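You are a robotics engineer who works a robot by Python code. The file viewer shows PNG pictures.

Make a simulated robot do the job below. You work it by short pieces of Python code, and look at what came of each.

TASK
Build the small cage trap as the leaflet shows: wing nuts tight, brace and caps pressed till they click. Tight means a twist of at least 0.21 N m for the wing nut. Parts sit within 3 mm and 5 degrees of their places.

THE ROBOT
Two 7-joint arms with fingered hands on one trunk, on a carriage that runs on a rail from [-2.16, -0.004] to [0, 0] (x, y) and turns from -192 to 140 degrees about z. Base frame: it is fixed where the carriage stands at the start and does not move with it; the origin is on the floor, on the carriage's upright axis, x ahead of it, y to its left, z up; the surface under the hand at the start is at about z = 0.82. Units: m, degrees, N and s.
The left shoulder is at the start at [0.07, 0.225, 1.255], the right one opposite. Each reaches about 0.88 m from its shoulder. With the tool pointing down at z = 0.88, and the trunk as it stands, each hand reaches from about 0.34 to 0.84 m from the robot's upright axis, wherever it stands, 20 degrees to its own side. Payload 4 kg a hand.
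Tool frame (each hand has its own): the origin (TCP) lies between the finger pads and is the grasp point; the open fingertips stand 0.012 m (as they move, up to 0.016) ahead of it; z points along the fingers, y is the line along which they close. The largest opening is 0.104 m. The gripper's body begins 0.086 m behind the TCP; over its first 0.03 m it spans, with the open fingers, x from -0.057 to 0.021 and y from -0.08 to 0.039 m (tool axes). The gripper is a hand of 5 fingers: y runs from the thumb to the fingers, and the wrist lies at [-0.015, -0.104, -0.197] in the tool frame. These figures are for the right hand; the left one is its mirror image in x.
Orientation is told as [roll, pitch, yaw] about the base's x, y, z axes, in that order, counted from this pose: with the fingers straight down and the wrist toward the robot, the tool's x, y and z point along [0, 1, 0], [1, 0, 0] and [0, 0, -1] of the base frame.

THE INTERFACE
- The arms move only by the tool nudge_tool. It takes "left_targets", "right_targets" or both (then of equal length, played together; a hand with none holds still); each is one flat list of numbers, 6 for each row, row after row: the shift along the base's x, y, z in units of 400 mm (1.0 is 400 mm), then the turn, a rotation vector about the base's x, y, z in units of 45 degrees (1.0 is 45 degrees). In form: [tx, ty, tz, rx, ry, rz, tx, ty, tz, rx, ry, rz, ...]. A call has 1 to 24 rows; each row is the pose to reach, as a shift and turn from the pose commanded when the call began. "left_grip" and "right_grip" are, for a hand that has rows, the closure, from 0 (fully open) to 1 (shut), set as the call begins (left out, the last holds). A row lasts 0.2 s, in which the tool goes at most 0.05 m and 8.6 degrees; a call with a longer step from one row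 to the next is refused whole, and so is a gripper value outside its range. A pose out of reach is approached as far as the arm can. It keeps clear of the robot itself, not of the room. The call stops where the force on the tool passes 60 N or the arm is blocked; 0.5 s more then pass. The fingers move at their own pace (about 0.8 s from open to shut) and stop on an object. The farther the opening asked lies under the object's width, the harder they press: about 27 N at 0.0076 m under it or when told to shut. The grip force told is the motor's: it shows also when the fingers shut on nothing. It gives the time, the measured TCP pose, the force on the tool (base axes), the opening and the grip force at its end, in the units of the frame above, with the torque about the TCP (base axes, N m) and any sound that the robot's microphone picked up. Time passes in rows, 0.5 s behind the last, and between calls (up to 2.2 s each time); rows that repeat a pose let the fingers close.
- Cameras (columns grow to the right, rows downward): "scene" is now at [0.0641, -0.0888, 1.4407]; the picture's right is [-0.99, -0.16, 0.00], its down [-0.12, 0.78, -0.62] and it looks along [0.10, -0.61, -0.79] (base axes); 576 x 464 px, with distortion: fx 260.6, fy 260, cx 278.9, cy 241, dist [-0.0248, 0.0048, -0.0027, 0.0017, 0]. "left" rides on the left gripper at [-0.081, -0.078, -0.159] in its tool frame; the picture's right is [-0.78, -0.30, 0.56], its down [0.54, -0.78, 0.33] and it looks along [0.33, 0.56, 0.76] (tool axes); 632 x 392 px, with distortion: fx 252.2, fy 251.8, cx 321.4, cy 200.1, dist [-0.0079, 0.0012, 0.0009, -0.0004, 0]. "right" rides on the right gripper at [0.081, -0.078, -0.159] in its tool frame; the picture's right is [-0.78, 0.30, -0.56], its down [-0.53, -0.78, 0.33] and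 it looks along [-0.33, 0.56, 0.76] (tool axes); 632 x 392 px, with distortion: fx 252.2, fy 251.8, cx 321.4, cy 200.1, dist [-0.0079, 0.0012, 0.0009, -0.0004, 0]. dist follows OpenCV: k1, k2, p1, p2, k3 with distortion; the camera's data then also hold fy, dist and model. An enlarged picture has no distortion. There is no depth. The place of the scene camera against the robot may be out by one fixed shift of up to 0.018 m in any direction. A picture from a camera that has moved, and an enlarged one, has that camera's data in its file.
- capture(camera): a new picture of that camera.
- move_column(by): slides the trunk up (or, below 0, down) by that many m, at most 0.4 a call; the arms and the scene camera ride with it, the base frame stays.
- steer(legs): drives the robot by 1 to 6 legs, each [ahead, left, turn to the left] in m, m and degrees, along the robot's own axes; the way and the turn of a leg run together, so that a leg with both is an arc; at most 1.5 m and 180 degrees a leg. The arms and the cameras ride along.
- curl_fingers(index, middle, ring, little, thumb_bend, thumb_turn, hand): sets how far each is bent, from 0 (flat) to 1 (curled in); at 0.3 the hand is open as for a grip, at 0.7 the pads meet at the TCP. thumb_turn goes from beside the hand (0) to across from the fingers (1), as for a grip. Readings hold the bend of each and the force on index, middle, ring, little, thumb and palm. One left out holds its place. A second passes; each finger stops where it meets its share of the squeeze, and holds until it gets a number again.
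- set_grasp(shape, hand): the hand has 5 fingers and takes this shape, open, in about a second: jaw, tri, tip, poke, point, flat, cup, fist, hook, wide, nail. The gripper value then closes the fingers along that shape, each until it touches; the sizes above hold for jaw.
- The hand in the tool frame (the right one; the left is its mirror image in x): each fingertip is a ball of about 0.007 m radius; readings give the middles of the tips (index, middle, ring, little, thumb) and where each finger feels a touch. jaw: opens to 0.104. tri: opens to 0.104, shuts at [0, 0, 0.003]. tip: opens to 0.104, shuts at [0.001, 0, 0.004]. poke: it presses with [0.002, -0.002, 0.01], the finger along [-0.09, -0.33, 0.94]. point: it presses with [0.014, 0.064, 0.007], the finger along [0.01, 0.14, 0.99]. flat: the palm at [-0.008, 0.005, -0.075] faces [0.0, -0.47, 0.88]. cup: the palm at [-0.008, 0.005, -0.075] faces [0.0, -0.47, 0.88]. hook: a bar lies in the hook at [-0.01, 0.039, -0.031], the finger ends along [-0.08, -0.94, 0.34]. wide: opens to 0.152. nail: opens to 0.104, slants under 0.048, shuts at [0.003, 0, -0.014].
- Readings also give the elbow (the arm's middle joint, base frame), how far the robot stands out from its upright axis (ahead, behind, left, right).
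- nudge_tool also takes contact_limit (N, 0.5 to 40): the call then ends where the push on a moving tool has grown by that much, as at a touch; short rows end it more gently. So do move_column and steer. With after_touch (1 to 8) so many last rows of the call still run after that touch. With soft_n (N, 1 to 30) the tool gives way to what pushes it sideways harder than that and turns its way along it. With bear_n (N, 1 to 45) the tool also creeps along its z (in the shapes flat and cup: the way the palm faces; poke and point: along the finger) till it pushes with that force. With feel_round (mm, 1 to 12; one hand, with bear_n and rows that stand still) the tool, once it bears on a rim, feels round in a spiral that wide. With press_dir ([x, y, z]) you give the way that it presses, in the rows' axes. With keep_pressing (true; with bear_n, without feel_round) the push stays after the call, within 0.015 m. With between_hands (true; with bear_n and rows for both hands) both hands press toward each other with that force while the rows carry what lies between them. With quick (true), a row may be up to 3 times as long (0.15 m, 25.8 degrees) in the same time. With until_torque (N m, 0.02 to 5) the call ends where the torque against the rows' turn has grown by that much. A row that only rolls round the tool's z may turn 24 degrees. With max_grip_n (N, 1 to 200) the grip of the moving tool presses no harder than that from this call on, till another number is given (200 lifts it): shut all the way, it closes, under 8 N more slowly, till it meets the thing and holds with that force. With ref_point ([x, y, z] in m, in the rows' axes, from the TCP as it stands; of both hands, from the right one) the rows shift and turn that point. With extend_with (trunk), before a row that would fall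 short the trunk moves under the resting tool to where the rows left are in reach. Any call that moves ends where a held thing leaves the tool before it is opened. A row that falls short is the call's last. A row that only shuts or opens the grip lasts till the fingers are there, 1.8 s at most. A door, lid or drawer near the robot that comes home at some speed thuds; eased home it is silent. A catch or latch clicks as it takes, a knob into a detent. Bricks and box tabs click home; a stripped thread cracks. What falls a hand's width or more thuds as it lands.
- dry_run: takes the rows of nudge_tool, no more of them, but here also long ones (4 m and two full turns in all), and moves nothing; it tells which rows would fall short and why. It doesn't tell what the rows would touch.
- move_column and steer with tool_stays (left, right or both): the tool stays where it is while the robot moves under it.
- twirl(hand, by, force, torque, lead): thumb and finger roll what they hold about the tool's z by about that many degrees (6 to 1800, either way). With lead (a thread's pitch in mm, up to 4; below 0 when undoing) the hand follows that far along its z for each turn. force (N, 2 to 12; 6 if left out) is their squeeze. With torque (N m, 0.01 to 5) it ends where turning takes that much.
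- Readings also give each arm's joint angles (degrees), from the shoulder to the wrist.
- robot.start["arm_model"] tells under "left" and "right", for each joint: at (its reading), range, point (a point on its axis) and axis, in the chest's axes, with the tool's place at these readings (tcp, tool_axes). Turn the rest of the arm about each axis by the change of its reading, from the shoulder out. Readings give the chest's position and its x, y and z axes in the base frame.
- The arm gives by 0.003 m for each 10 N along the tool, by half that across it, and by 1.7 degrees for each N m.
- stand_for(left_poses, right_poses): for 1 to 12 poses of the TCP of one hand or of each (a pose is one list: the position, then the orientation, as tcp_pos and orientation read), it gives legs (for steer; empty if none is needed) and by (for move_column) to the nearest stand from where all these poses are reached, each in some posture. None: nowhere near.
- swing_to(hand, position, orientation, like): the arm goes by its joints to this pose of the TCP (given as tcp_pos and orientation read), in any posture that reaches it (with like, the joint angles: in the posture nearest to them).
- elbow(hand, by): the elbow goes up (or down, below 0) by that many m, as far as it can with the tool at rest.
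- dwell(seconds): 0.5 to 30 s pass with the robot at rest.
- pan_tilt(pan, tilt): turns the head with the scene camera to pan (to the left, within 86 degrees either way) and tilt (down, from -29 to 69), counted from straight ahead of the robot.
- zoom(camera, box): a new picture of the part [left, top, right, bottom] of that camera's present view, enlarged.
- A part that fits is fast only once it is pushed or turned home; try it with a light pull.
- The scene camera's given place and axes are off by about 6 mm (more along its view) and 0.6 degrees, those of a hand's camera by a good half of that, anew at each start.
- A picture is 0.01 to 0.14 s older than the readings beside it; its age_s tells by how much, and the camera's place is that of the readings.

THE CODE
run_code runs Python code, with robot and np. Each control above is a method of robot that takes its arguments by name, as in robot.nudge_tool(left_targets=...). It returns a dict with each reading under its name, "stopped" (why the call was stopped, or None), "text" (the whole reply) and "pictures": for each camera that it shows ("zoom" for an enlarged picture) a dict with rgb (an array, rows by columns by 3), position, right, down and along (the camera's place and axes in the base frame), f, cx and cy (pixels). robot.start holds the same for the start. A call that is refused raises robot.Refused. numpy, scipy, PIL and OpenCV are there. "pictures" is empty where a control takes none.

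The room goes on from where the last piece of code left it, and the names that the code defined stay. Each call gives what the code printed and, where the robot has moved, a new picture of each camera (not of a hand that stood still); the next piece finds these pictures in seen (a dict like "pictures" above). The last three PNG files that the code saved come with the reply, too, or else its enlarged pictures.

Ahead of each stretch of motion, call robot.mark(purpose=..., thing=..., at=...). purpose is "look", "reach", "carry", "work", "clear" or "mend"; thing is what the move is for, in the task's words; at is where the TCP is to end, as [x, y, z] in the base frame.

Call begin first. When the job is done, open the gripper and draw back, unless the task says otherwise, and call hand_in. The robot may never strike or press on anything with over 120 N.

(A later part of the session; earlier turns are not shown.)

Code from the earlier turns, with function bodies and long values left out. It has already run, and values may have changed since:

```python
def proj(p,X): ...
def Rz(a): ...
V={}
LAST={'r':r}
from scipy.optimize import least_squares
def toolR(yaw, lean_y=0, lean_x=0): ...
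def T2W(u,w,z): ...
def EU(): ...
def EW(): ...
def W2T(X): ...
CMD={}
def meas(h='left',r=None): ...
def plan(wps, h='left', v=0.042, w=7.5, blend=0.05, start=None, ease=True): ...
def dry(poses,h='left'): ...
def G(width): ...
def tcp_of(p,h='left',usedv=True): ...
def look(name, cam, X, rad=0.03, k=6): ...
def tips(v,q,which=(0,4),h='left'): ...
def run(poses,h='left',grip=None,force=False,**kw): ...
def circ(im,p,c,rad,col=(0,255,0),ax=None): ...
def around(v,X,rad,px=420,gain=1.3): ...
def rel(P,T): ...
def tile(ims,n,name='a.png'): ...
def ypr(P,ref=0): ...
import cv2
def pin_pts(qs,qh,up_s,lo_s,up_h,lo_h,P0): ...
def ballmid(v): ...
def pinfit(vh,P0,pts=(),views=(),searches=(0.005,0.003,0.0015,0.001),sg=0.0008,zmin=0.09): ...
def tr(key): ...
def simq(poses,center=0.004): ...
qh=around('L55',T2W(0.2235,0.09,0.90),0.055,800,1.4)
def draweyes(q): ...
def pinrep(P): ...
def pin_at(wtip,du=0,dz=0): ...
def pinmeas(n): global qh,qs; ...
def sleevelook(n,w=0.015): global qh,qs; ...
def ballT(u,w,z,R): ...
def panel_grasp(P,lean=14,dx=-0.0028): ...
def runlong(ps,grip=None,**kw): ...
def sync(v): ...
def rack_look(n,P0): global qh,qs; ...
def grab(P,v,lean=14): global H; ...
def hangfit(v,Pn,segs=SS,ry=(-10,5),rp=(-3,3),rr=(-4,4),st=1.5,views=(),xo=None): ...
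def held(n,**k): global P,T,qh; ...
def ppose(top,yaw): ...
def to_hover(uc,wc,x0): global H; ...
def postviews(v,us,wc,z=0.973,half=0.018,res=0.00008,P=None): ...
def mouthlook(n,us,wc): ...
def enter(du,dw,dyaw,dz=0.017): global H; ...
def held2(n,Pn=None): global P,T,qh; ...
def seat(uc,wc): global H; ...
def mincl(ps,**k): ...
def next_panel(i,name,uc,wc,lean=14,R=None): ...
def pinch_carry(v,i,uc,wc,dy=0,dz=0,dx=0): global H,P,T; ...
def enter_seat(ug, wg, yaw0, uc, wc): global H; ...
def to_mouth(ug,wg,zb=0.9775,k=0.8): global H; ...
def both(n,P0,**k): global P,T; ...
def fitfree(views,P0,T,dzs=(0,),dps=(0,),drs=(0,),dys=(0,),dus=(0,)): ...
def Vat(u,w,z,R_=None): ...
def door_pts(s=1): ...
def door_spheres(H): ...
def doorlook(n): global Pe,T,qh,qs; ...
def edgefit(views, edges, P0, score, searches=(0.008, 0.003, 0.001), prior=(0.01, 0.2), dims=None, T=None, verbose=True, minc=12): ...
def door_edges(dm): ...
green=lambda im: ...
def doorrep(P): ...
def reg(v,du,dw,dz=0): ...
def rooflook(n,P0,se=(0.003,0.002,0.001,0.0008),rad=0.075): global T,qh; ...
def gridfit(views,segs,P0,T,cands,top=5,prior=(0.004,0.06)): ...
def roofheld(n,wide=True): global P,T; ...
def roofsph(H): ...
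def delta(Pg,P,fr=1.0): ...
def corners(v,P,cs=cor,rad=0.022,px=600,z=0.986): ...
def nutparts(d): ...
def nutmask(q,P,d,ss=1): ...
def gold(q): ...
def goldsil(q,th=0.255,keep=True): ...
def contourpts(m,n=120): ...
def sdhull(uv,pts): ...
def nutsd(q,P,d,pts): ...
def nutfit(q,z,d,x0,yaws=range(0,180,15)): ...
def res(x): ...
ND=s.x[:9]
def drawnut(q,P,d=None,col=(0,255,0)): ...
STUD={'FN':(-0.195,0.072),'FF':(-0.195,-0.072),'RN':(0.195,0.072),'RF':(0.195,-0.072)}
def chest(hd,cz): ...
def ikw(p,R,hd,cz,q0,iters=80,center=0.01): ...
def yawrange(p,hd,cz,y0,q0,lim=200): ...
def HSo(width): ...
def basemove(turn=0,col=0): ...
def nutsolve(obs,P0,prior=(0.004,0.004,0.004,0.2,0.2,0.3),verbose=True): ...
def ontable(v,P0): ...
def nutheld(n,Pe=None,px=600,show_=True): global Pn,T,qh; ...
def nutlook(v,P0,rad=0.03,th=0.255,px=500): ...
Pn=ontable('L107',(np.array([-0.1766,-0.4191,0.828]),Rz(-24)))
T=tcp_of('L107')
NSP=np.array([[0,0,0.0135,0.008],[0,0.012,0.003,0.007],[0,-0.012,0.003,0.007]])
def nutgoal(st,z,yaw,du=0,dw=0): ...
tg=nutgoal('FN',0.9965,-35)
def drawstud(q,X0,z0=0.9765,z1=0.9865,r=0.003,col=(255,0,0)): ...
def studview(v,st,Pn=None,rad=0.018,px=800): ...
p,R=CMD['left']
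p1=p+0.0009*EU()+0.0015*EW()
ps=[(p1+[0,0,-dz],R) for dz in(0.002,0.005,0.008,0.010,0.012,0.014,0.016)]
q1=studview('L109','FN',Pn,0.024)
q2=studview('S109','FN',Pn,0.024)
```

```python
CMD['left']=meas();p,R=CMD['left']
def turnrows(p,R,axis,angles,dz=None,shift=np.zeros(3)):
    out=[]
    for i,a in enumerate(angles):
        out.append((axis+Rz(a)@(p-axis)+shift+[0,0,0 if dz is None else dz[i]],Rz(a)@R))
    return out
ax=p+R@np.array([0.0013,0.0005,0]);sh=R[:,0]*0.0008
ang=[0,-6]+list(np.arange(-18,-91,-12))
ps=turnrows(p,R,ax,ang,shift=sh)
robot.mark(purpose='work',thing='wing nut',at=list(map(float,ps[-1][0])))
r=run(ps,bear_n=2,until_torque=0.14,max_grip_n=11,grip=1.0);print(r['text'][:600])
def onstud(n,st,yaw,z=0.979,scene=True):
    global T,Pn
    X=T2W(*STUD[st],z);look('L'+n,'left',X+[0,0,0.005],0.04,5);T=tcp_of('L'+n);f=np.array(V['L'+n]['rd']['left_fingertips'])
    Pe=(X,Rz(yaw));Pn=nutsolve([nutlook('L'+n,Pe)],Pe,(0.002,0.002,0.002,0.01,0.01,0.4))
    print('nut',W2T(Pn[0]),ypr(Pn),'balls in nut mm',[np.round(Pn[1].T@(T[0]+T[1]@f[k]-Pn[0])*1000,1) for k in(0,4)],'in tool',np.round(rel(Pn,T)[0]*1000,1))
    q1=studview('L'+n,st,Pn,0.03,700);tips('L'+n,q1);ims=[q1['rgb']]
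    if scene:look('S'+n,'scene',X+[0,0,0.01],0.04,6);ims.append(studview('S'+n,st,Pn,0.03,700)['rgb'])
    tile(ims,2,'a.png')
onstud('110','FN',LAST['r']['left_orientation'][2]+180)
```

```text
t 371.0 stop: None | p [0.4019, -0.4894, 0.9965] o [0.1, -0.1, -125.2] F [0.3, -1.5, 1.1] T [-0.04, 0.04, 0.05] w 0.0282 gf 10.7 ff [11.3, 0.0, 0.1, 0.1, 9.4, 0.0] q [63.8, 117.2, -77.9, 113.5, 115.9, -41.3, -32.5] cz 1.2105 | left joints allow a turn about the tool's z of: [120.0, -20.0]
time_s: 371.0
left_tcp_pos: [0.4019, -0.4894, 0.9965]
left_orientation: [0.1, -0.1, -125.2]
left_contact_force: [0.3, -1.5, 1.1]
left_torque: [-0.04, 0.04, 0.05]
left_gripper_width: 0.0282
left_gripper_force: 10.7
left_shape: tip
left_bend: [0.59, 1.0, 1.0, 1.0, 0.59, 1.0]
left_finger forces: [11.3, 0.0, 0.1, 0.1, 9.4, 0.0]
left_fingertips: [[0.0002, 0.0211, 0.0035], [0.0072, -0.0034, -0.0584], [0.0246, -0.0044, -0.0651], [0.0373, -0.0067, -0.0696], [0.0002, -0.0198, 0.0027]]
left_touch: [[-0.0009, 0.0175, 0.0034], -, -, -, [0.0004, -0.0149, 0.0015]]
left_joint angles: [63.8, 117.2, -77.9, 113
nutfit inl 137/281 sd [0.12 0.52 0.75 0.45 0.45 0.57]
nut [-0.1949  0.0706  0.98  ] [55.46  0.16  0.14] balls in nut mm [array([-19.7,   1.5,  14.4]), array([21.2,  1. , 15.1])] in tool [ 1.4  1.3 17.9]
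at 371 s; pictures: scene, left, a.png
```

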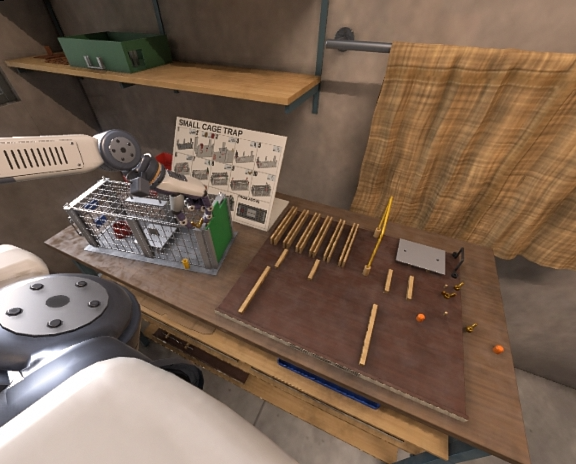

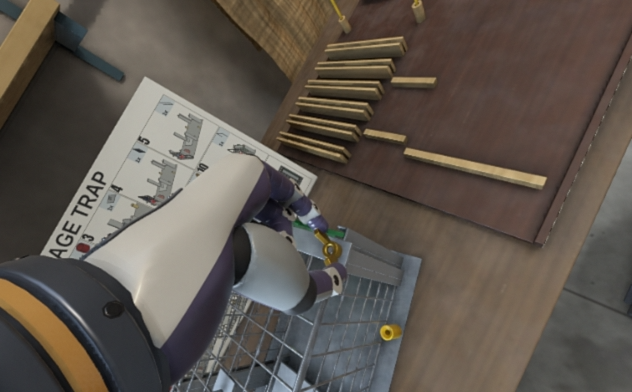

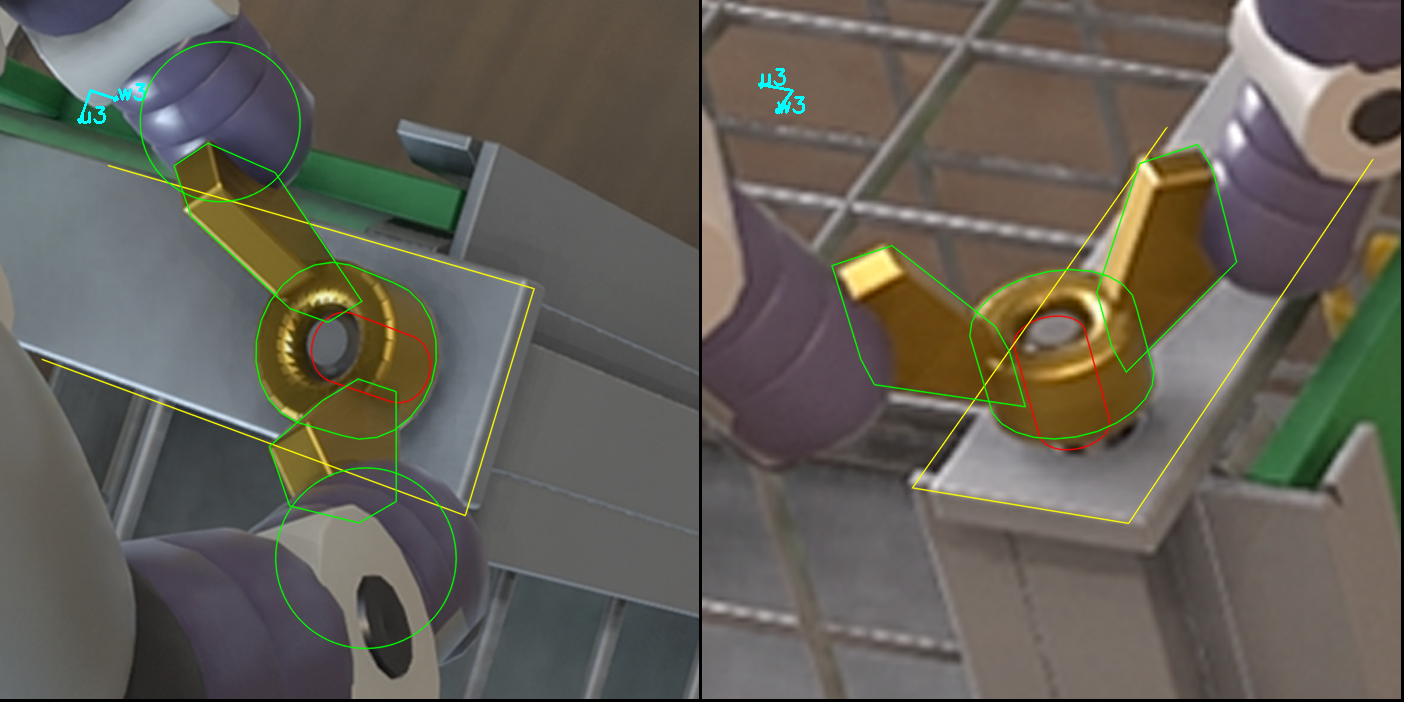

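```python
def scenenut(n,st,yaw,z=0.979,pr=1e-5):
    X=T2W(*STUD[st],z);Pe=(X,Rz(yaw));ob=nutlook('S'+n,Pe)
    # slide only in height and across the line of sight
    q=ob[0];d=X-q['position'];side=np.cross(d,[0,0,1]);side/=np.linalg.norm(side)
    f=lambda x:nutsd(q,(X+side*x[0]/1000+[0,0,x[1]/1000],Rz(yaw+x[2])),ND,ob[1])+0.5
    x=np.zeros(3)
    for sc in(20,6,2.5,1.5,1.5):
        W=1/(1+(f(x)/sc)**2);x=least_squares(lambda x:f(x)*W,x).x
    print('scene: side %.2f z %.5f yaw %.1f inl %d/%d'%(x[0],z+x[1]/1000,yaw+x[2],(np.abs(f(x))<2).sum(),len(ob[1])));return x
scenenut('110','FN',55)
p,R=CMD['left'];ax=p+R@np.array([0.0013,0.0008,0]);sh=np.array([0,-0.0005,0])
ps=turnrows(p,R,ax,[-8]+list(np.arange(-22,-93,-14)),shift=sh);print(dry(ps))
r=run(ps,bear_n=2,until_torque=0.14)
onstud('111','FN',LAST['r']['left_orientation'][2]+180);scenenut('111','FN',LAST['r']['left_orientation'][2]+180)
```

```text
scene: side 0.30 z 0.98079 yaw 53.4 inl 133/268
every row is in reach
left fingertips at the last pose, as now bent (base frame): [[0.388, -0.478, 0.992], [0.402, -0.499, 1.054], [0.393, -0.514, 1.062], [0.387, -0.524, 1.067], [0.42, -0.503, 0.995]]
t 373.1 stop: None | p [0.4026, -0.4911, 0.9967] o [0.2, -0.1, 142.4] F [-3.3, 1.1, 1.1] T [0.03, 0.06, 0.02] w 0.0279 gf 10.5 ff [11.7, 0.0, 0.0, 0.1, 8.2, 0.0] q [71.6, 90.5, -74.7, 83.8, 123.9, -103.4, -114.1] cz 1.211 | left joints allow a turn about the tool's z of: [30.0, -110.0]
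nutfit inl 134/201 sd [0.57 0.11 0.83 0.44 0.52 0.52]
nut [-0.1964  0.0716  0.9803] [-35.9    0.07   0.11] balls in nut mm [array([-19.9,   1.8,  13.4]), array([22.1,  1.1, 14.4])] in tool [ 1.4  1.2 17. ]
Traceback (most recent call last):
  File "code217", line 14, in <module>
    onstud('111','FN',LAST['r']['left_orientation'][2]+180);scenenut('111','FN',LAST['r']['left_orientation'][2]+180)
                                                            ~~~~~~~~^^^^^^^^^^^^^^^^^^^^^^^^^^^^^^^^^^^^^^^^^^^^^^^^^
  File "code217", line 2, in scenenut
    X=T2W(*STUD[st],z);Pe=(X,Rz(yaw));ob=nutlook('S'+n,Pe)
                                         ~~~~~~~^^^^^^^^^^
  File "code212", line 4, in nutlook
    lab,n=ndi.label(m&near);sz=ndi.sum(m&near,lab,range(1,n+1));m=np.isin(lab,1+np.where(sz>0.06*sz.max())[0])
                                                                                                 ~~~~~~^^
ValueError: zero-size array to reduction operation maximum which has no identity
at 373 s; pictures: scene, left, a.png
```

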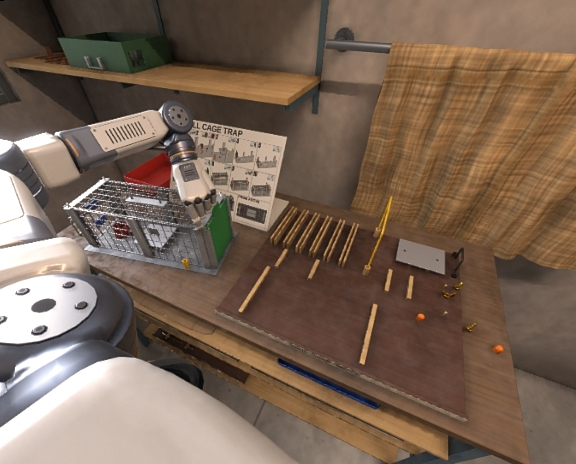

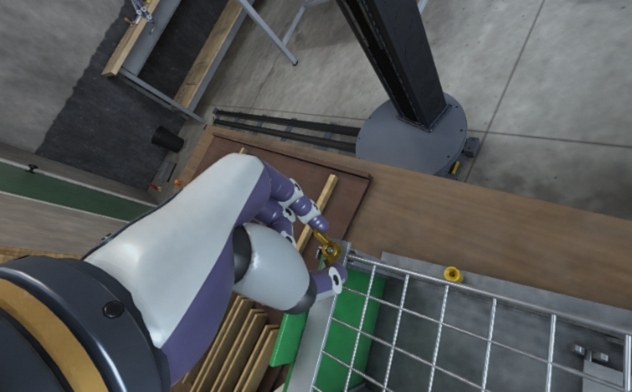

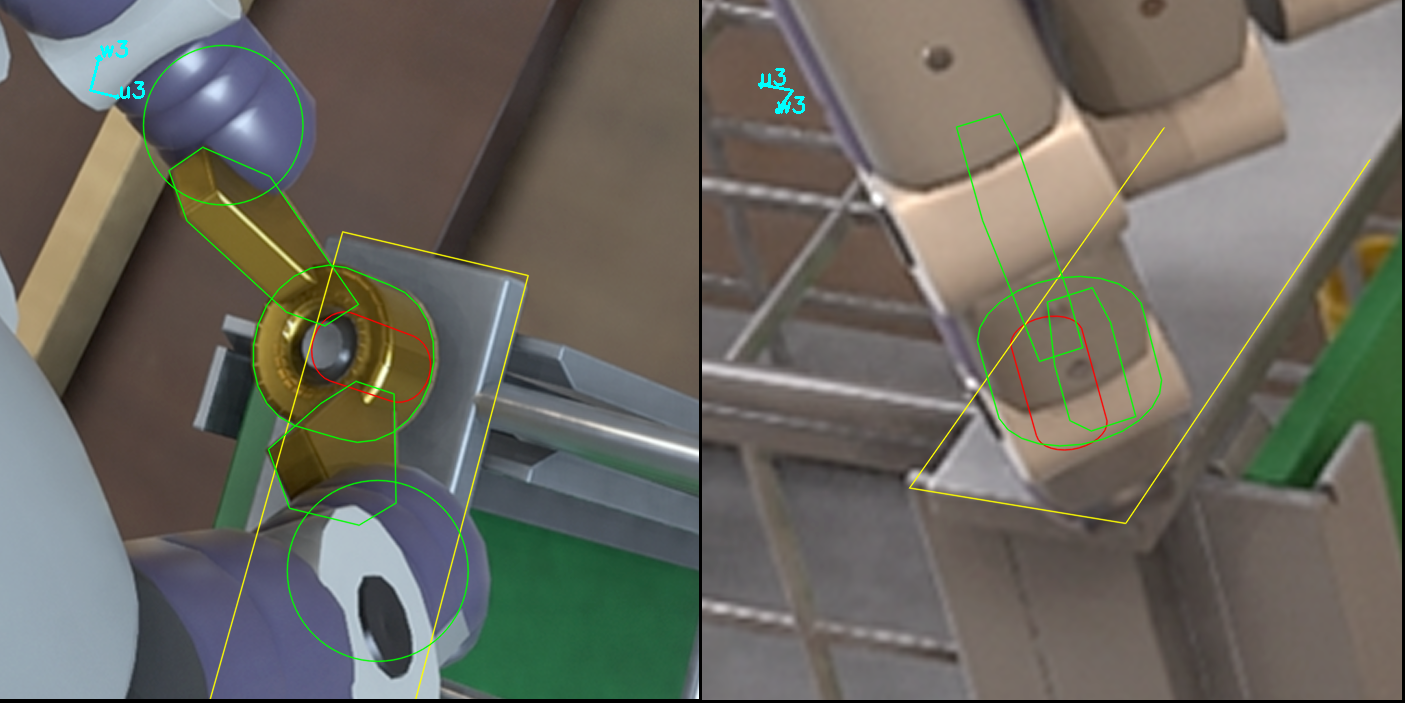

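```python
IB=np.array([0.0002,0.030,0.0043])
def circrows(ax,zb,pol,yaws,Rf=None):
    # pol: (radius, angle) of the index ball round the stud; the tool turns about that ball
    out=[]
    for (rho,th),y in zip(pol,yaws):
        R=toolR(y) if Rf is None else Rf(y);b=np.array([ax[0]+rho*np.cos(np.radians(th)),ax[1]+rho*np.sin(np.radians(th)),zb]);out.append((b-R@IB,R))
    return out
AX={k:T2W(u,w,0) for k,(u,w) in STUD.items()}
y0=-217.6;th0=142.4
pol=[(0.030,th0),(0.029,th0-10),(0.024,th0-40),(0.019,th0-75)]+[(0.017,th0-115-40*i) for i in range(20)]
yaws=np.r_[[y0]*2,np.linspace(y0,-125,22)]
ps=circrows(np.array([0.4017,-0.4909]),0.9915,pol,yaws)
print(dry(ps));print(pol[-1]);m=mincl(ps,hs=HSo(0.046),skip=('studFN',),top=5)
if m>3:
    robot.mark(purpose='work',thing='wing nut',at=list(map(float,ps[-1][0])))
    r=run(ps,grip=G(0.046),contact_limit=5)
    def wingyaw():
        p,R=meas();b=p+R@np.array(LAST['r']['left_fingertips'][0])-AX[ST];return np.degrees(np.arctan2(b[1],b[0])-np.arcsin(min(1,0.0085/np.hypot(b[0],b[1]))))
    ST='FN';print(wingyaw());onstud('112','FN',wingyaw());scenenut('112','FN',ypr(Pn)[0])
```

```text
every row is in reach
left fingertips at the last pose, as now bent (base frame): [[0.425, -0.487, 0.991], [0.445, -0.472, 1.053], [0.461, -0.48, 1.06], [0.471, -0.486, 1.065], [0.448, -0.453, 0.993]]
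(0.017, -732.6)
clear mm: [(8.5, 'roofp', 'ttip', 0), (11.5, 'postFN', 'itip', 19), (12.5, 'doorp', 'itip', 8), (13.5, 'side3', 'itip', 5), (17.3, 'tabp', 'rdip', 8)] | rows 24 ik err 0.0000 q_end [ 69. 121. -83. 111. 120. -45. -40.]
t 384.4 stop: None | p [0.4383, -0.4693, 0.996] o [-0.3, 0.1, -124.6] F [1.2, 0.8, -0.1] T [0.01, -0.02, 0.04] w 0.043 gf 0.1 ff [1.8, 0.0, 0.1, 0.0, 0.0, 0.0] q [63.6, 121.1, -80.7, 110.5, 123.4, -42.2, -42.4] cz 1.2123 | left joints allow a turn about the tool's z of: [110.0, -20.0]
   meas-cmd mm [3.  0.6 0.2] deg [0.25 0.19 0.4 ]
-32.0802255648452
nutfit inl 164/280 sd [0.13 0.67 0.89 0.43 0.43 0.56]
nut [-0.1955  0.0708  0.9784] [-33.71   0.31  -0.04] balls in nut mm [array([18.2, 10.6, 14.8]), array([18.7, 70.2, 15.6])] in tool [-17.2  39.5  18.5]
scene: side 0.28 z 0.97835 yaw -35.7 inl 108/184
at 384 s; pictures: scene, left, a.png
```

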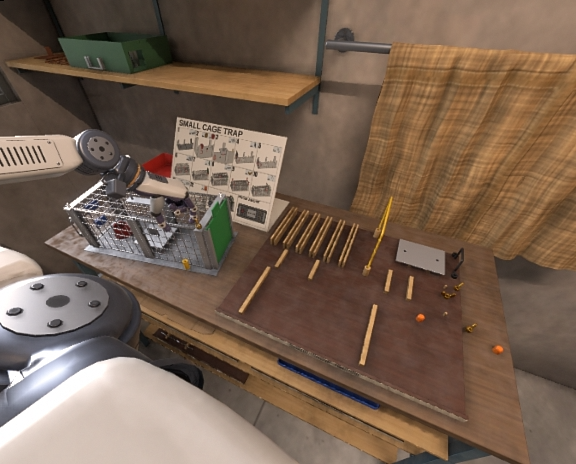

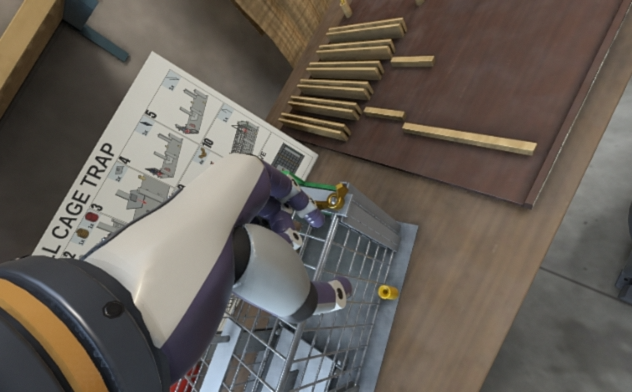

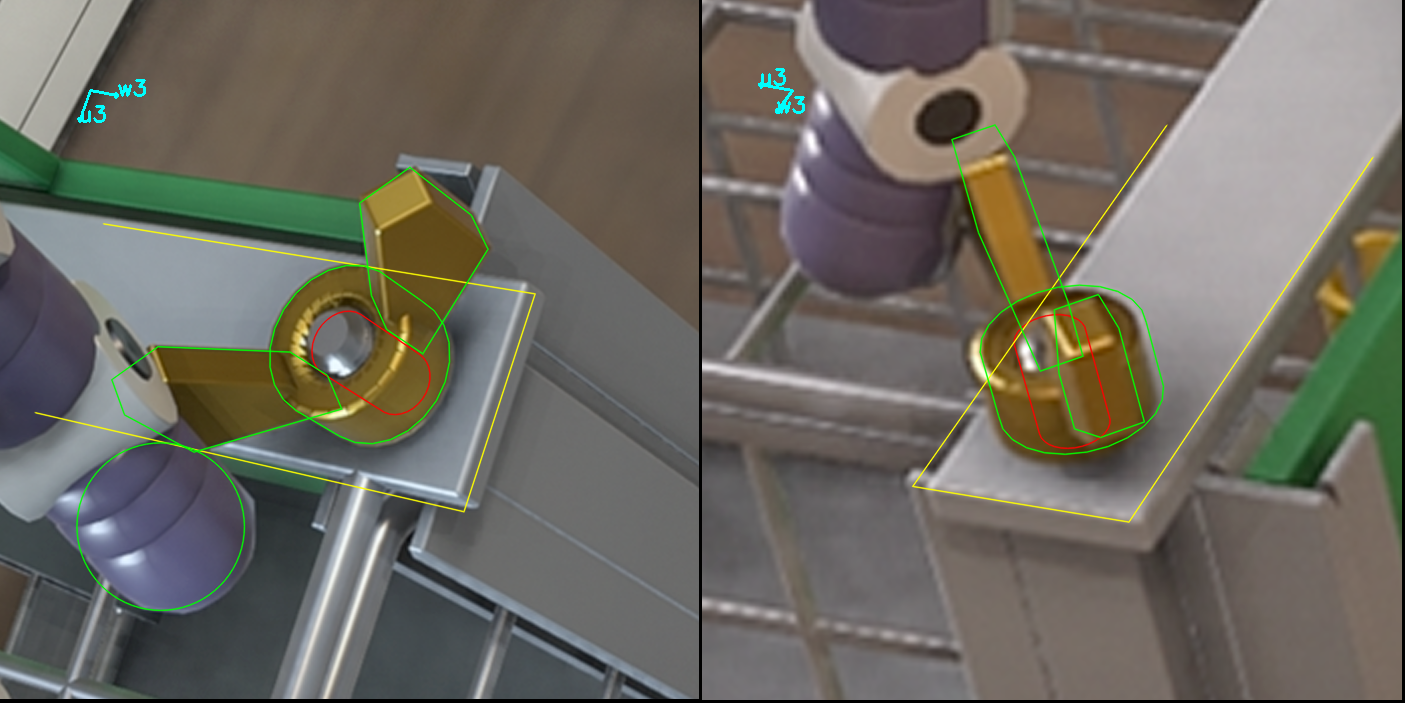

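```python
pol=[(0.0155,-12.6-30*(i+1)) for i in range(24)]
ps=circrows(np.array([0.4017,-0.4909]),0.990,pol,[-125]*24)
r=run(ps,contact_limit=5);print(r['stopped'],r['left_touch'],r['left_fingertips'])
print(wingyaw());onstud('113','FN',wingyaw(),z=0.977);scenenut('113','FN',ypr(Pn)[0],z=0.977)
```

```text
t 391.6 stop: stopped in row 21 (left hand): the force on the tool changed by as much as was asked; the commanded pose now lies on the row's line, as far along as the tool got | p [0.4096, -0.4527, 0.994] o [-0.5, 0.0, -124.8] F [-3.6, -0.9, 0.1] T [-0.05, -0.02, -0.03] w 0.0438 gf 0.0 ff [2.9, 0.1, 0.0, 0.0, 0.0, 0.0] q [62.7, 123.5, -80.9, 117.3, 120.5, -38.9, -38.0] cz 1.213 | left joints allow a turn about the tool's z of: [120.0, -20.0] / stopped in row 21 (left hand): the force on the tool changed by as much as was asked; the commanded pose now lies on the row's line, as far along as the tool got
stopped in row 21 (left hand): the force on the tool changed by as much as was asked; the commanded pose now lies on the row's line, as far along as the tool got [[0.0037, 0.0255, 0.0045], None, None, None, None] [[-0.0009, 0.0264, 0.0042], [0.0078, -0.0037, -0.0466], [0.0249, -0.0071, -0.0546], [0.0359, -0.0083, -0.0625], [0.0005, -0.0309, 0.003]]
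89.01916201561134
nutfit inl 86/202 sd [0.16 1.03 1.2  0.5  0.5  0.47]
nut [-0.1949  0.0714  0.9766] [96.39 -0.04  0.32] balls in nut mm [array([18.1,  6. , 13.5]), array([ 60.4, -32.8,  14.9])] in tool [15.6 36.2 17.6]
scene: side 0.15 z 0.97702 yaw 99.4 inl 29/73
at 392 s; pictures: scene, left, a.png
```

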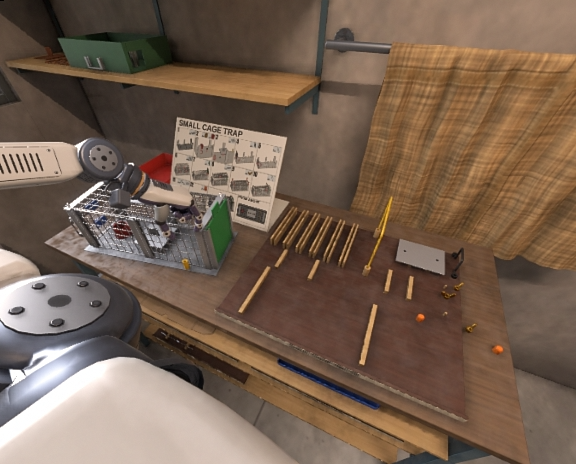

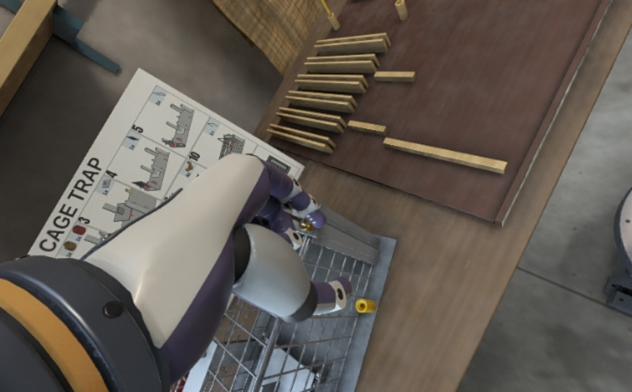

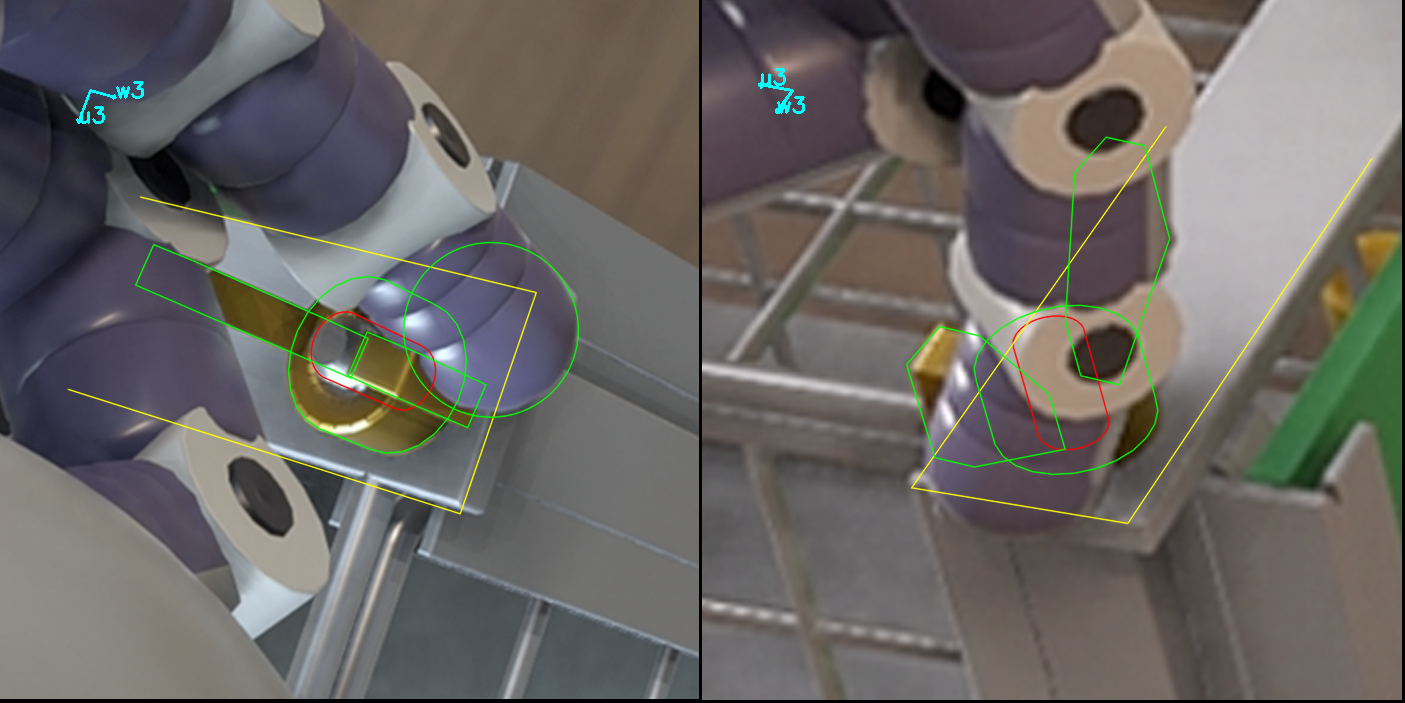

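```python
def onaxis(ax,zb,yaw,Rt=None):
    R=toolR(yaw) if Rt is None else Rt;return np.array([ax[0],ax[1],zb])-R@np.array([0.0003,0,0.0035]),R
AXm={'FN':np.array([0.4017,-0.4906])}
CMD['left']=meas();p,R=CMD['left'];tg=onaxis(AXm['FN'],0.9905,-32)
ps=plan([(p+[-0.004,0.001,0.016],toolR(-118),0.012),(tg[0]+[0,0,0.016],toolR(-42)),(tg[0],tg[1],0.008)],w=8.3,blend=0.008)
print(len(ps),dry(ps),simq(ps)[-1])
if mincl(ps,hs=HSo(0.046),skip=('studFN',))>3:
    robot.mark(purpose='reach',thing='wing nut',at=list(map(float,tg[0])))
    run(ps);onstud('114','FN',96.4,z=0.9765)
```

```text
14 every row is in reach
left fingertips at the last pose, as now bent (base frame): [[0.425, -0.505, 0.99], [0.404, -0.481, 1.041], [0.41, -0.465, 1.049], [0.415, -0.455, 1.056], [0.377, -0.473, 0.991]] [ 43. 105. -54. 130.  56. -85. 109.   0.]
clear mm: [(6.7, 'roofp', 'itip', 13), (14.9, 'postFN', 'itip', 13), (19.9, 'side3', 'itip', 13), (22.0, 'doorp', 'ttip', 13)] | rows 14 ik err 0.0000 q_end [ 43. 105. -54. 130.  56. -85. 109.]
t 394.9 stop: None | p [0.4044, -0.4895, 0.994] o [0.4, 0.0, -31.9] F [-0.3, -0.2, 0.1] T [0.01, 0.01, -0.04] w 0.0453 gf 0.2 ff [0.0, 0.1, 0.0, 0.1, 0.1, 0.0] q [36.9, 106.9, -50.2, 129.7, 56.7, -83.4, 110.4] cz 1.2133 | left joints allow a turn about the tool's z of: [60.0, -30.0]
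   meas-cmd mm [2.9 1.4 0. ] deg [ 0.34 -0.21  0.1 ]
nutfit inl 192/253 sd [0.34 0.15 0.56 0.42 0.43 0.4 ]
nut [-0.1956  0.0711  0.9771] [95.93 -0.04 -0.19] balls in nut mm [array([-16.8, -25. ,  12.6]), array([20.5, 21.9, 13.8])] in tool [-2.3 -1.  16.7]
at 395 s; pictures: scene, left, a.png
```

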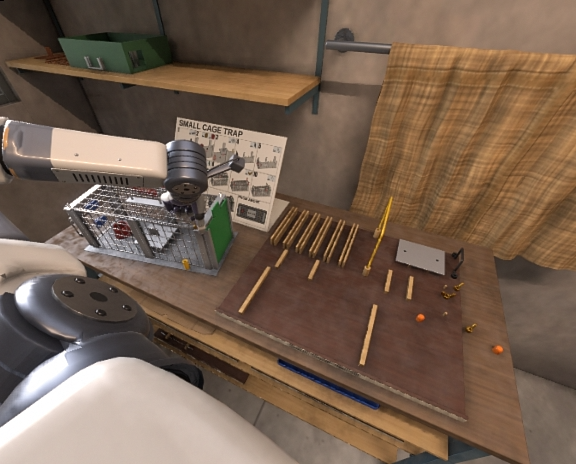

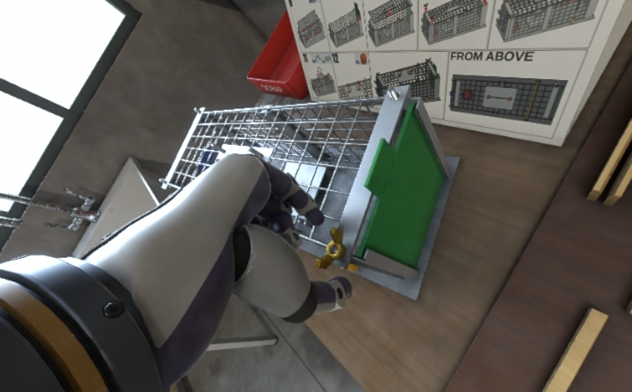

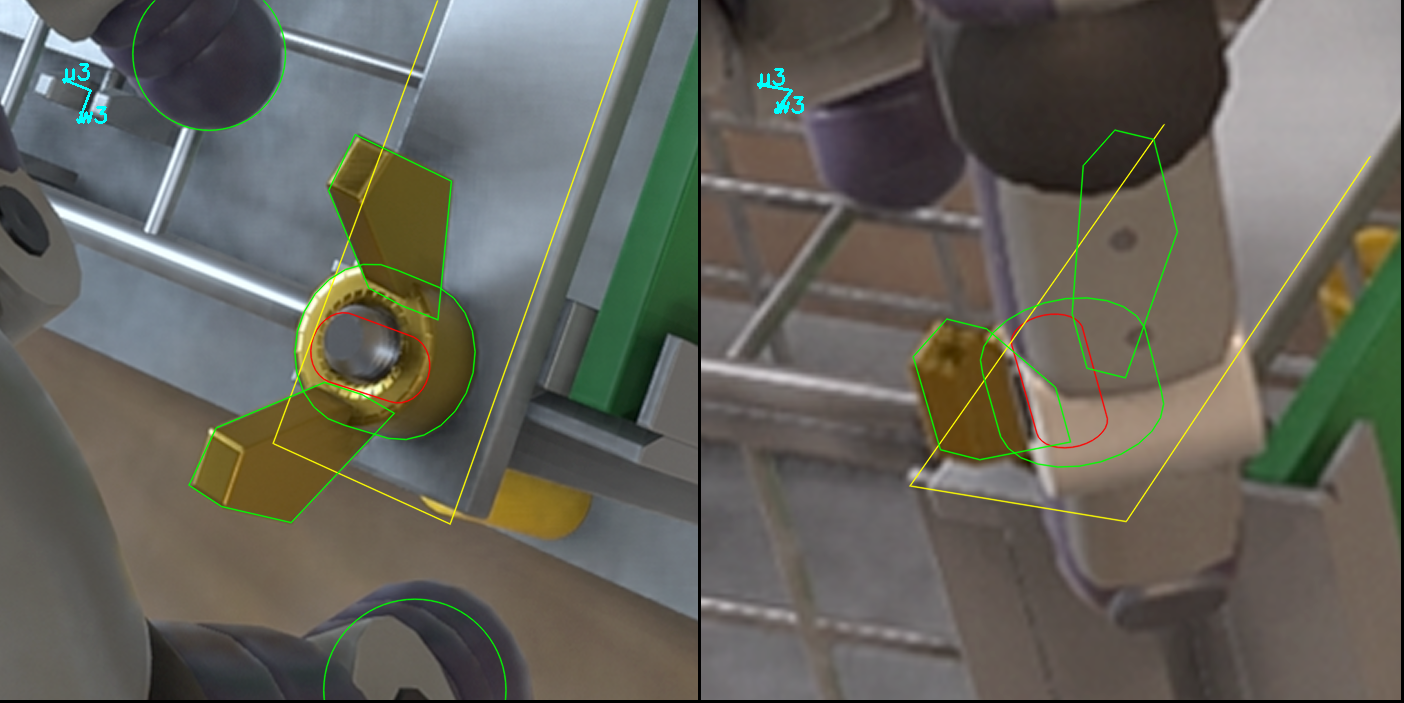

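```python
CMD['left']=meas();p,R=CMD['left'];sh=np.array([-0.0019,-0.0016,0.0002])
ax=p+R@np.array([0.0003,0,0])
ang=[0,-2,-7]+list(np.arange(-12,-80,-3.5))[:20]
ps=turnrows(p,R,ax,ang,shift=sh);print(dry(ps),len(ps))
robot.mark(purpose='work',thing='wing nut',at=list(map(float,ps[-1][0])))
r=run(ps,grip=G(0.014),max_grip_n=25,until_torque=0.25);print(r['text'][:900])
onstud('115','FN',80,z=0.9765)
```

```text
every row is in reach
left fingertips at the last pose, as now bent (base frame): [[0.391, -0.518, 0.99], [0.41, -0.49, 1.041], [0.427, -0.493, 1.049], [0.437, -0.496, 1.056], [0.412, -0.462, 0.991]] 23
t 401.4 stop: stopped in row 20 (left hand): the torque grew by the amount asked; the commanded pose is now the measured one | p [0.4048, -0.4907, 0.9967] o [0.5, 0.0, -95.7] F [2.4, -1.7, 0.5] T [0.01, -0.05, 0.21] w 0.0141 gf 0.3 ff [8.0, 0.1, 0.1, 0.0, 5.2, 0.0] q [28.1, 126.8, -60.2, 124.0, 80.0, -18.0, 35.1] cz 1.2116 | left joints allow a turn about the tool's z of: [0.0, 0.0] / stopped in row 20 (left hand): the torque grew by the amount asked; the commanded pose is now the measured one
time_s: 401.4
left_tcp_pos: [0.4048, -0.4907, 0.9967]
left_orientation: [0.5, 0.0, -95.7]
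left_contact_force: [2.4, -1.7, 0.5]
left_torque: [0.01, -0.05, 0.21]
left_gripper_width: 0.0141
left_gripper_force: 0.3
left_shape: tip
left_bend: [0.62, 0.94, 0.96, 0.97, 0.64, 0.99]
left_finger forces: [8.0, 0.1, 0.1, 0.0, 5.2, 0.0]
left_fingertips: [[0.0, 0.0157, 0.0057], [0.0086, -0.0033, -0.0492], [0.0253, -0.0072, -0.0555], [0.0357, -0.0081, -0.0628], [-0.0064, -0.0118, 0.0019]]
left_touch: [[-0.004, 0.015, 0.0028], -, -, -, [-0.0006, -0.0112, 0.0017]]
left_joint angles: [28.1, 126.8, -60.2, 124.0, 80.0, -18.0, 35.1]
left_elbow: [0.4886, -0.1411, 1.3844]
right_tcp_pos: [-0.7386, -0.0135, 1.0247]
right_orientation: [0.0, -0.1, -107.0]
right_contact_force: [-0.1, -0.4, 0.9]
right_torque: [0.02, 0.01, -0.02]
right_gripper_width: 0.1037
right_gripper_force: 0.0
right_shape: jaw
right_bend: [0.3, 
nutfit inl 99/136 sd [0.5  0.75 1.27 0.53 0.5  0.87]
nut [-0.1945  0.0712  0.9765] [66.65 -0.15 -0.21] balls in nut mm [array([-14.2,  -6.4,  12.7]), array([10. ,  8.2, 16.5])] in tool [-1.8  0.3 18.4]
at 401 s; pictures: scene, left, a.png
```

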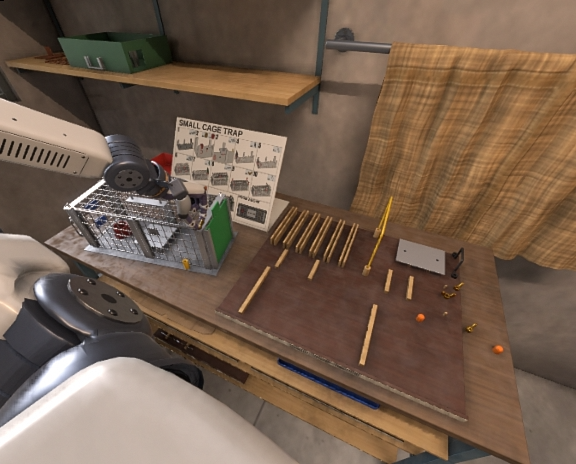

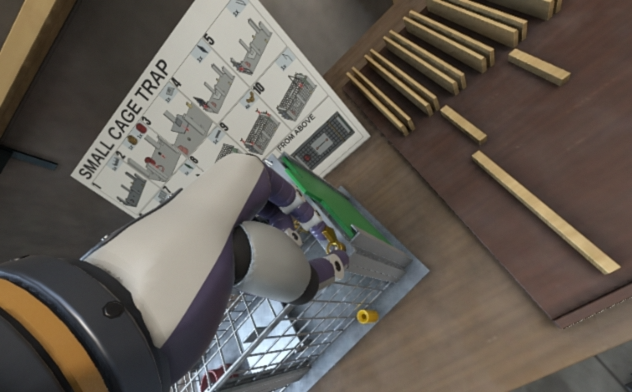

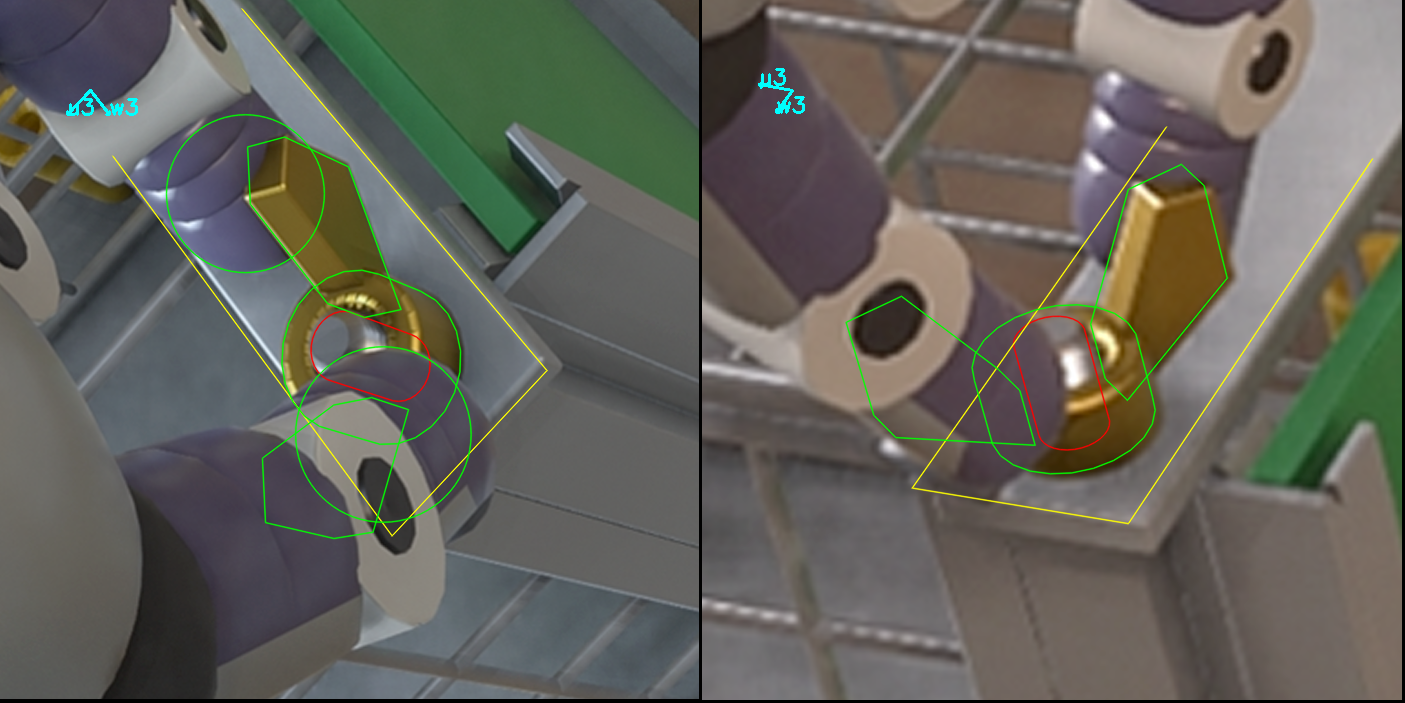

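```python
CMD['left']=meas();p,R=CMD['left'];sh=np.array([0.0006,-0.0004,-0.002])
ax=p+R@np.array([-0.0015,0,0])
ang=list(np.arange(-2,-26,-2.))
ps=turnrows(p,R,ax,ang,shift=sh);print(dry(ps),len(ps))
r=run(ps,until_torque=0.085);print(r['left_fingertips'],r['left_touch'])
onstud('116','FN',55,z=0.9765)
```

```text
every row is in reach
left fingertips at the last pose, as now bent (base frame): [[0.396, -0.506, 0.989], [0.412, -0.492, 1.043], [0.428, -0.498, 1.05], [0.438, -0.502, 1.057], [0.404, -0.478, 0.992]] 12
t 403.1 stop: stopped in row 5 (left hand): the torque grew by the amount asked; the commanded pose is now the measured one | p [0.4054, -0.4906, 0.9969] o [0.7, 0.0, -102.3] F [0.2, -0.4, -0.1] T [0.0, -0.03, 0.24] w 0.014 gf 3.8 ff [8.7, 0.1, 0.0, 0.0, 8.2, 0.0] q [29.3, 126.0, -61.6, 121.6, 97.8, -16.4, 11.1] cz 1.2126 | left joints allow a turn about the tool's z of: [0.0, 0.0] / stopped in row 5 (left hand): the torque grew by the amount asked; the commanded pose is now the measured one
[[-0.0003, 0.0146, 0.0043], [0.0078, -0.0027, -0.0552], [0.0247, -0.0059, -0.0621], [0.0357, -0.007, -0.067], [-0.0073, -0.0119, 0.0019]] [[-0.0053, 0.0148, 0.0025], None, None, None, [-0.0032, -0.0117, 0.0004]]
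nutfit inl 65/202 sd [0.45 0.88 1.35 0.56 0.54 1.37]
nut [-0.1938  0.0716  0.9774] [61.38 -0.01 -0.03] balls in nut mm [array([-13.8,  -6.7,  13.9]), array([ 9.7,  7.5, 16.1])] in tool [-3.1 -0.5 18.1]
at 403 s; pictures: scene, left, a.png
```

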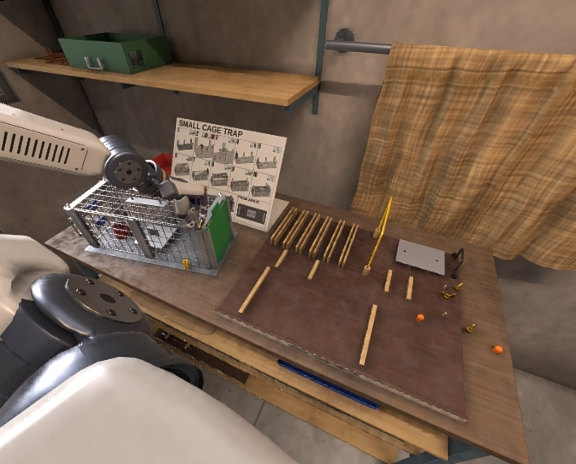

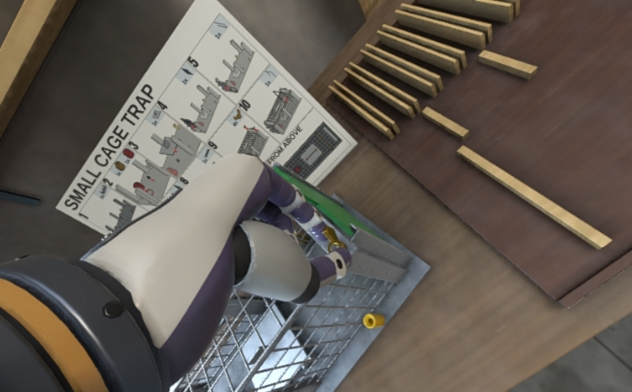

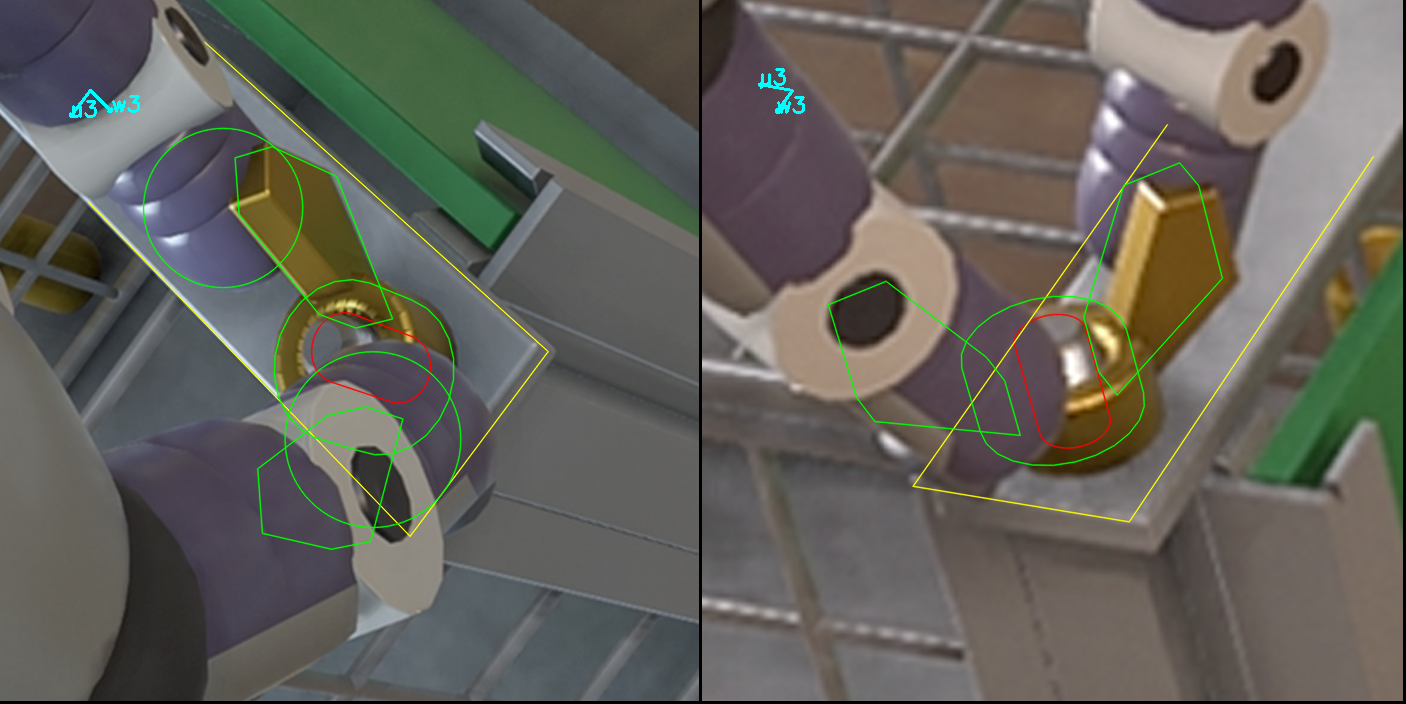

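```python
r=robot.dwell(seconds=1.0);LAST['r']=r;print(r['text'][:700]);print([k for k in r.keys()])
scenenut('115','FN',65,z=0.9765);scenenut('116','FN',62,z=0.9765)
```

```text
time_s: 404.1
left_tcp_pos: [0.4054, -0.4905, 0.9971]
left_orientation: [0.7, 0.0, -102.3]
left_contact_force: [-1.6, -1.1, 0.8]
left_mean force: [-0.43, -0.13, 0.2]
left_torque: [0.06, -0.07, 0.17]
left_gripper_width: 0.0148
left_gripper_force: 2.1
left_shape: tip
left_bend: [0.63, 0.95, 0.97, 0.98, 0.64, 0.98]
left_finger forces: [6.8, 0.0, 0.0, 0.1, 7.5, 0.0]
left_fingertips: [[-0.0003, 0.0146, 0.0043], [0.0096, -0.0033, -0.0502], [0.0256, -0.0071, -0.0578], [0.0362, -0.0081, -0.0641], [-0.0075, -0.0135, 0.0017]]
left_touch: [[-0.0048, 0.0151, 0.0032], -, -, -, [-0.003, -0.0121, 0.0014]]
left_joint angles: [29.3, 126.0, -61.6, 121.6, 97.8, -16.5, 11.0]
left_elbow: [0.4907, -0.136, 1.3798]
['stopped', 'text', 'time_s', 'left_tcp_pos', 'left_orientation', 'left_contact_force', 'left_mean force', 'left_torque', 'left_gripper_width', 'left_gripper_force', 'left_shape', 'left_bend', 'left_finger forces', 'left_fingertips', 'left_touch', 'left_joint angles', 'left_elbow', 'right_tcp_pos', 'right_orientation', 'right_contact_force', 'right_mean force', 'right_torque', 'right_gripper_width', 'right_gripper_force', 'right_shape', 'right_bend', 'right_finger forces', 'right_fingertips', 'right_joint angles', 'right_elbow', 'trunk travel left (down, up)', 'robot x, y, heading', 'stands out', 'chest position', 'chest axes', 'head pan, tilt', 'pictures']
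scene: side 0.26 z 0.97683 yaw 62.9 inl 98/185
scene: side 0.35 z 0.97676 yaw 61.3 inl 94/185
at 404 s; pictures: scene
```

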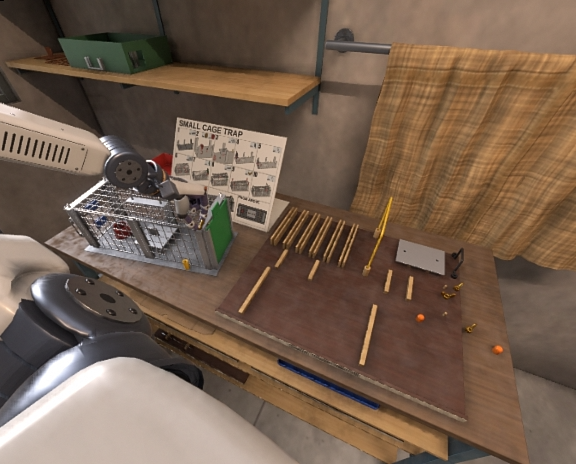

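```python
CMD['left']=meas();p,R=CMD['left'];sh=np.array([0,0,-0.001])
ax=p+R@np.array([-0.003,0,0])
ang=list(np.arange(-3,-31,-3.))
ps=turnrows(p,R,ax,ang,shift=sh);print(dry(ps),len(ps))
r=run(ps,until_torque=0.13);print(r['left_fingertips'],r['left_touch'])
onstud('117','FN',55,z=0.9765);scenenut('117','FN',55,z=0.9765)
```

```text
every row is in reach
left fingertips at the last pose, as now bent (base frame): [[0.394, -0.504, 0.99], [0.413, -0.496, 1.044], [0.427, -0.504, 1.053], [0.435, -0.511, 1.059], [0.407, -0.478, 0.992]] 10
t 406.2 stop: stopped in row 5 (left hand): the torque grew by the amount asked; the commanded pose is now the measured one | p [0.4063, -0.4929, 0.996] o [0.9, -0.2, -114.3] F [0.2, -0.9, 1.4] T [0.05, -0.04, 0.24] w 0.0124 gf 1.9 ff [9.2, 0.0, 0.1, 0.1, 8.4, 0.0] q [44.4, 121.2, -68.7, 117.3, 113.3, -26.7, -18.5] cz 1.2126 | left joints allow a turn about the tool's z of: [130.0, -10.0] / stopped in row 5 (left hand): the torque grew by the amount asked; the commanded pose is now the measured one
[[-0.0006, 0.0147, 0.0054], [0.0073, -0.0036, -0.0511], [0.0249, -0.0066, -0.0587], [0.0356, -0.0069, -0.0645], [-0.009, -0.0122, 0.0037]] [[-0.0052, 0.0154, 0.0024], None, None, None, [-0.0043, -0.0126, -0.0004]]
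nutfit inl 84/228 sd [0.3  0.92 1.31 0.56 0.5  1.21]
nut [-0.1947  0.0711  0.9771] [54.67 -0.05 -0.08] balls in nut mm [array([-13.7,  -5.5,  13.6]), array([11.,  8., 15.])] in tool [-3.5  0.1 18.8]
scene: side 0.67 z 0.97666 yaw 53.7 inl 90/190
at 406 s; pictures: scene, left, a.png
```

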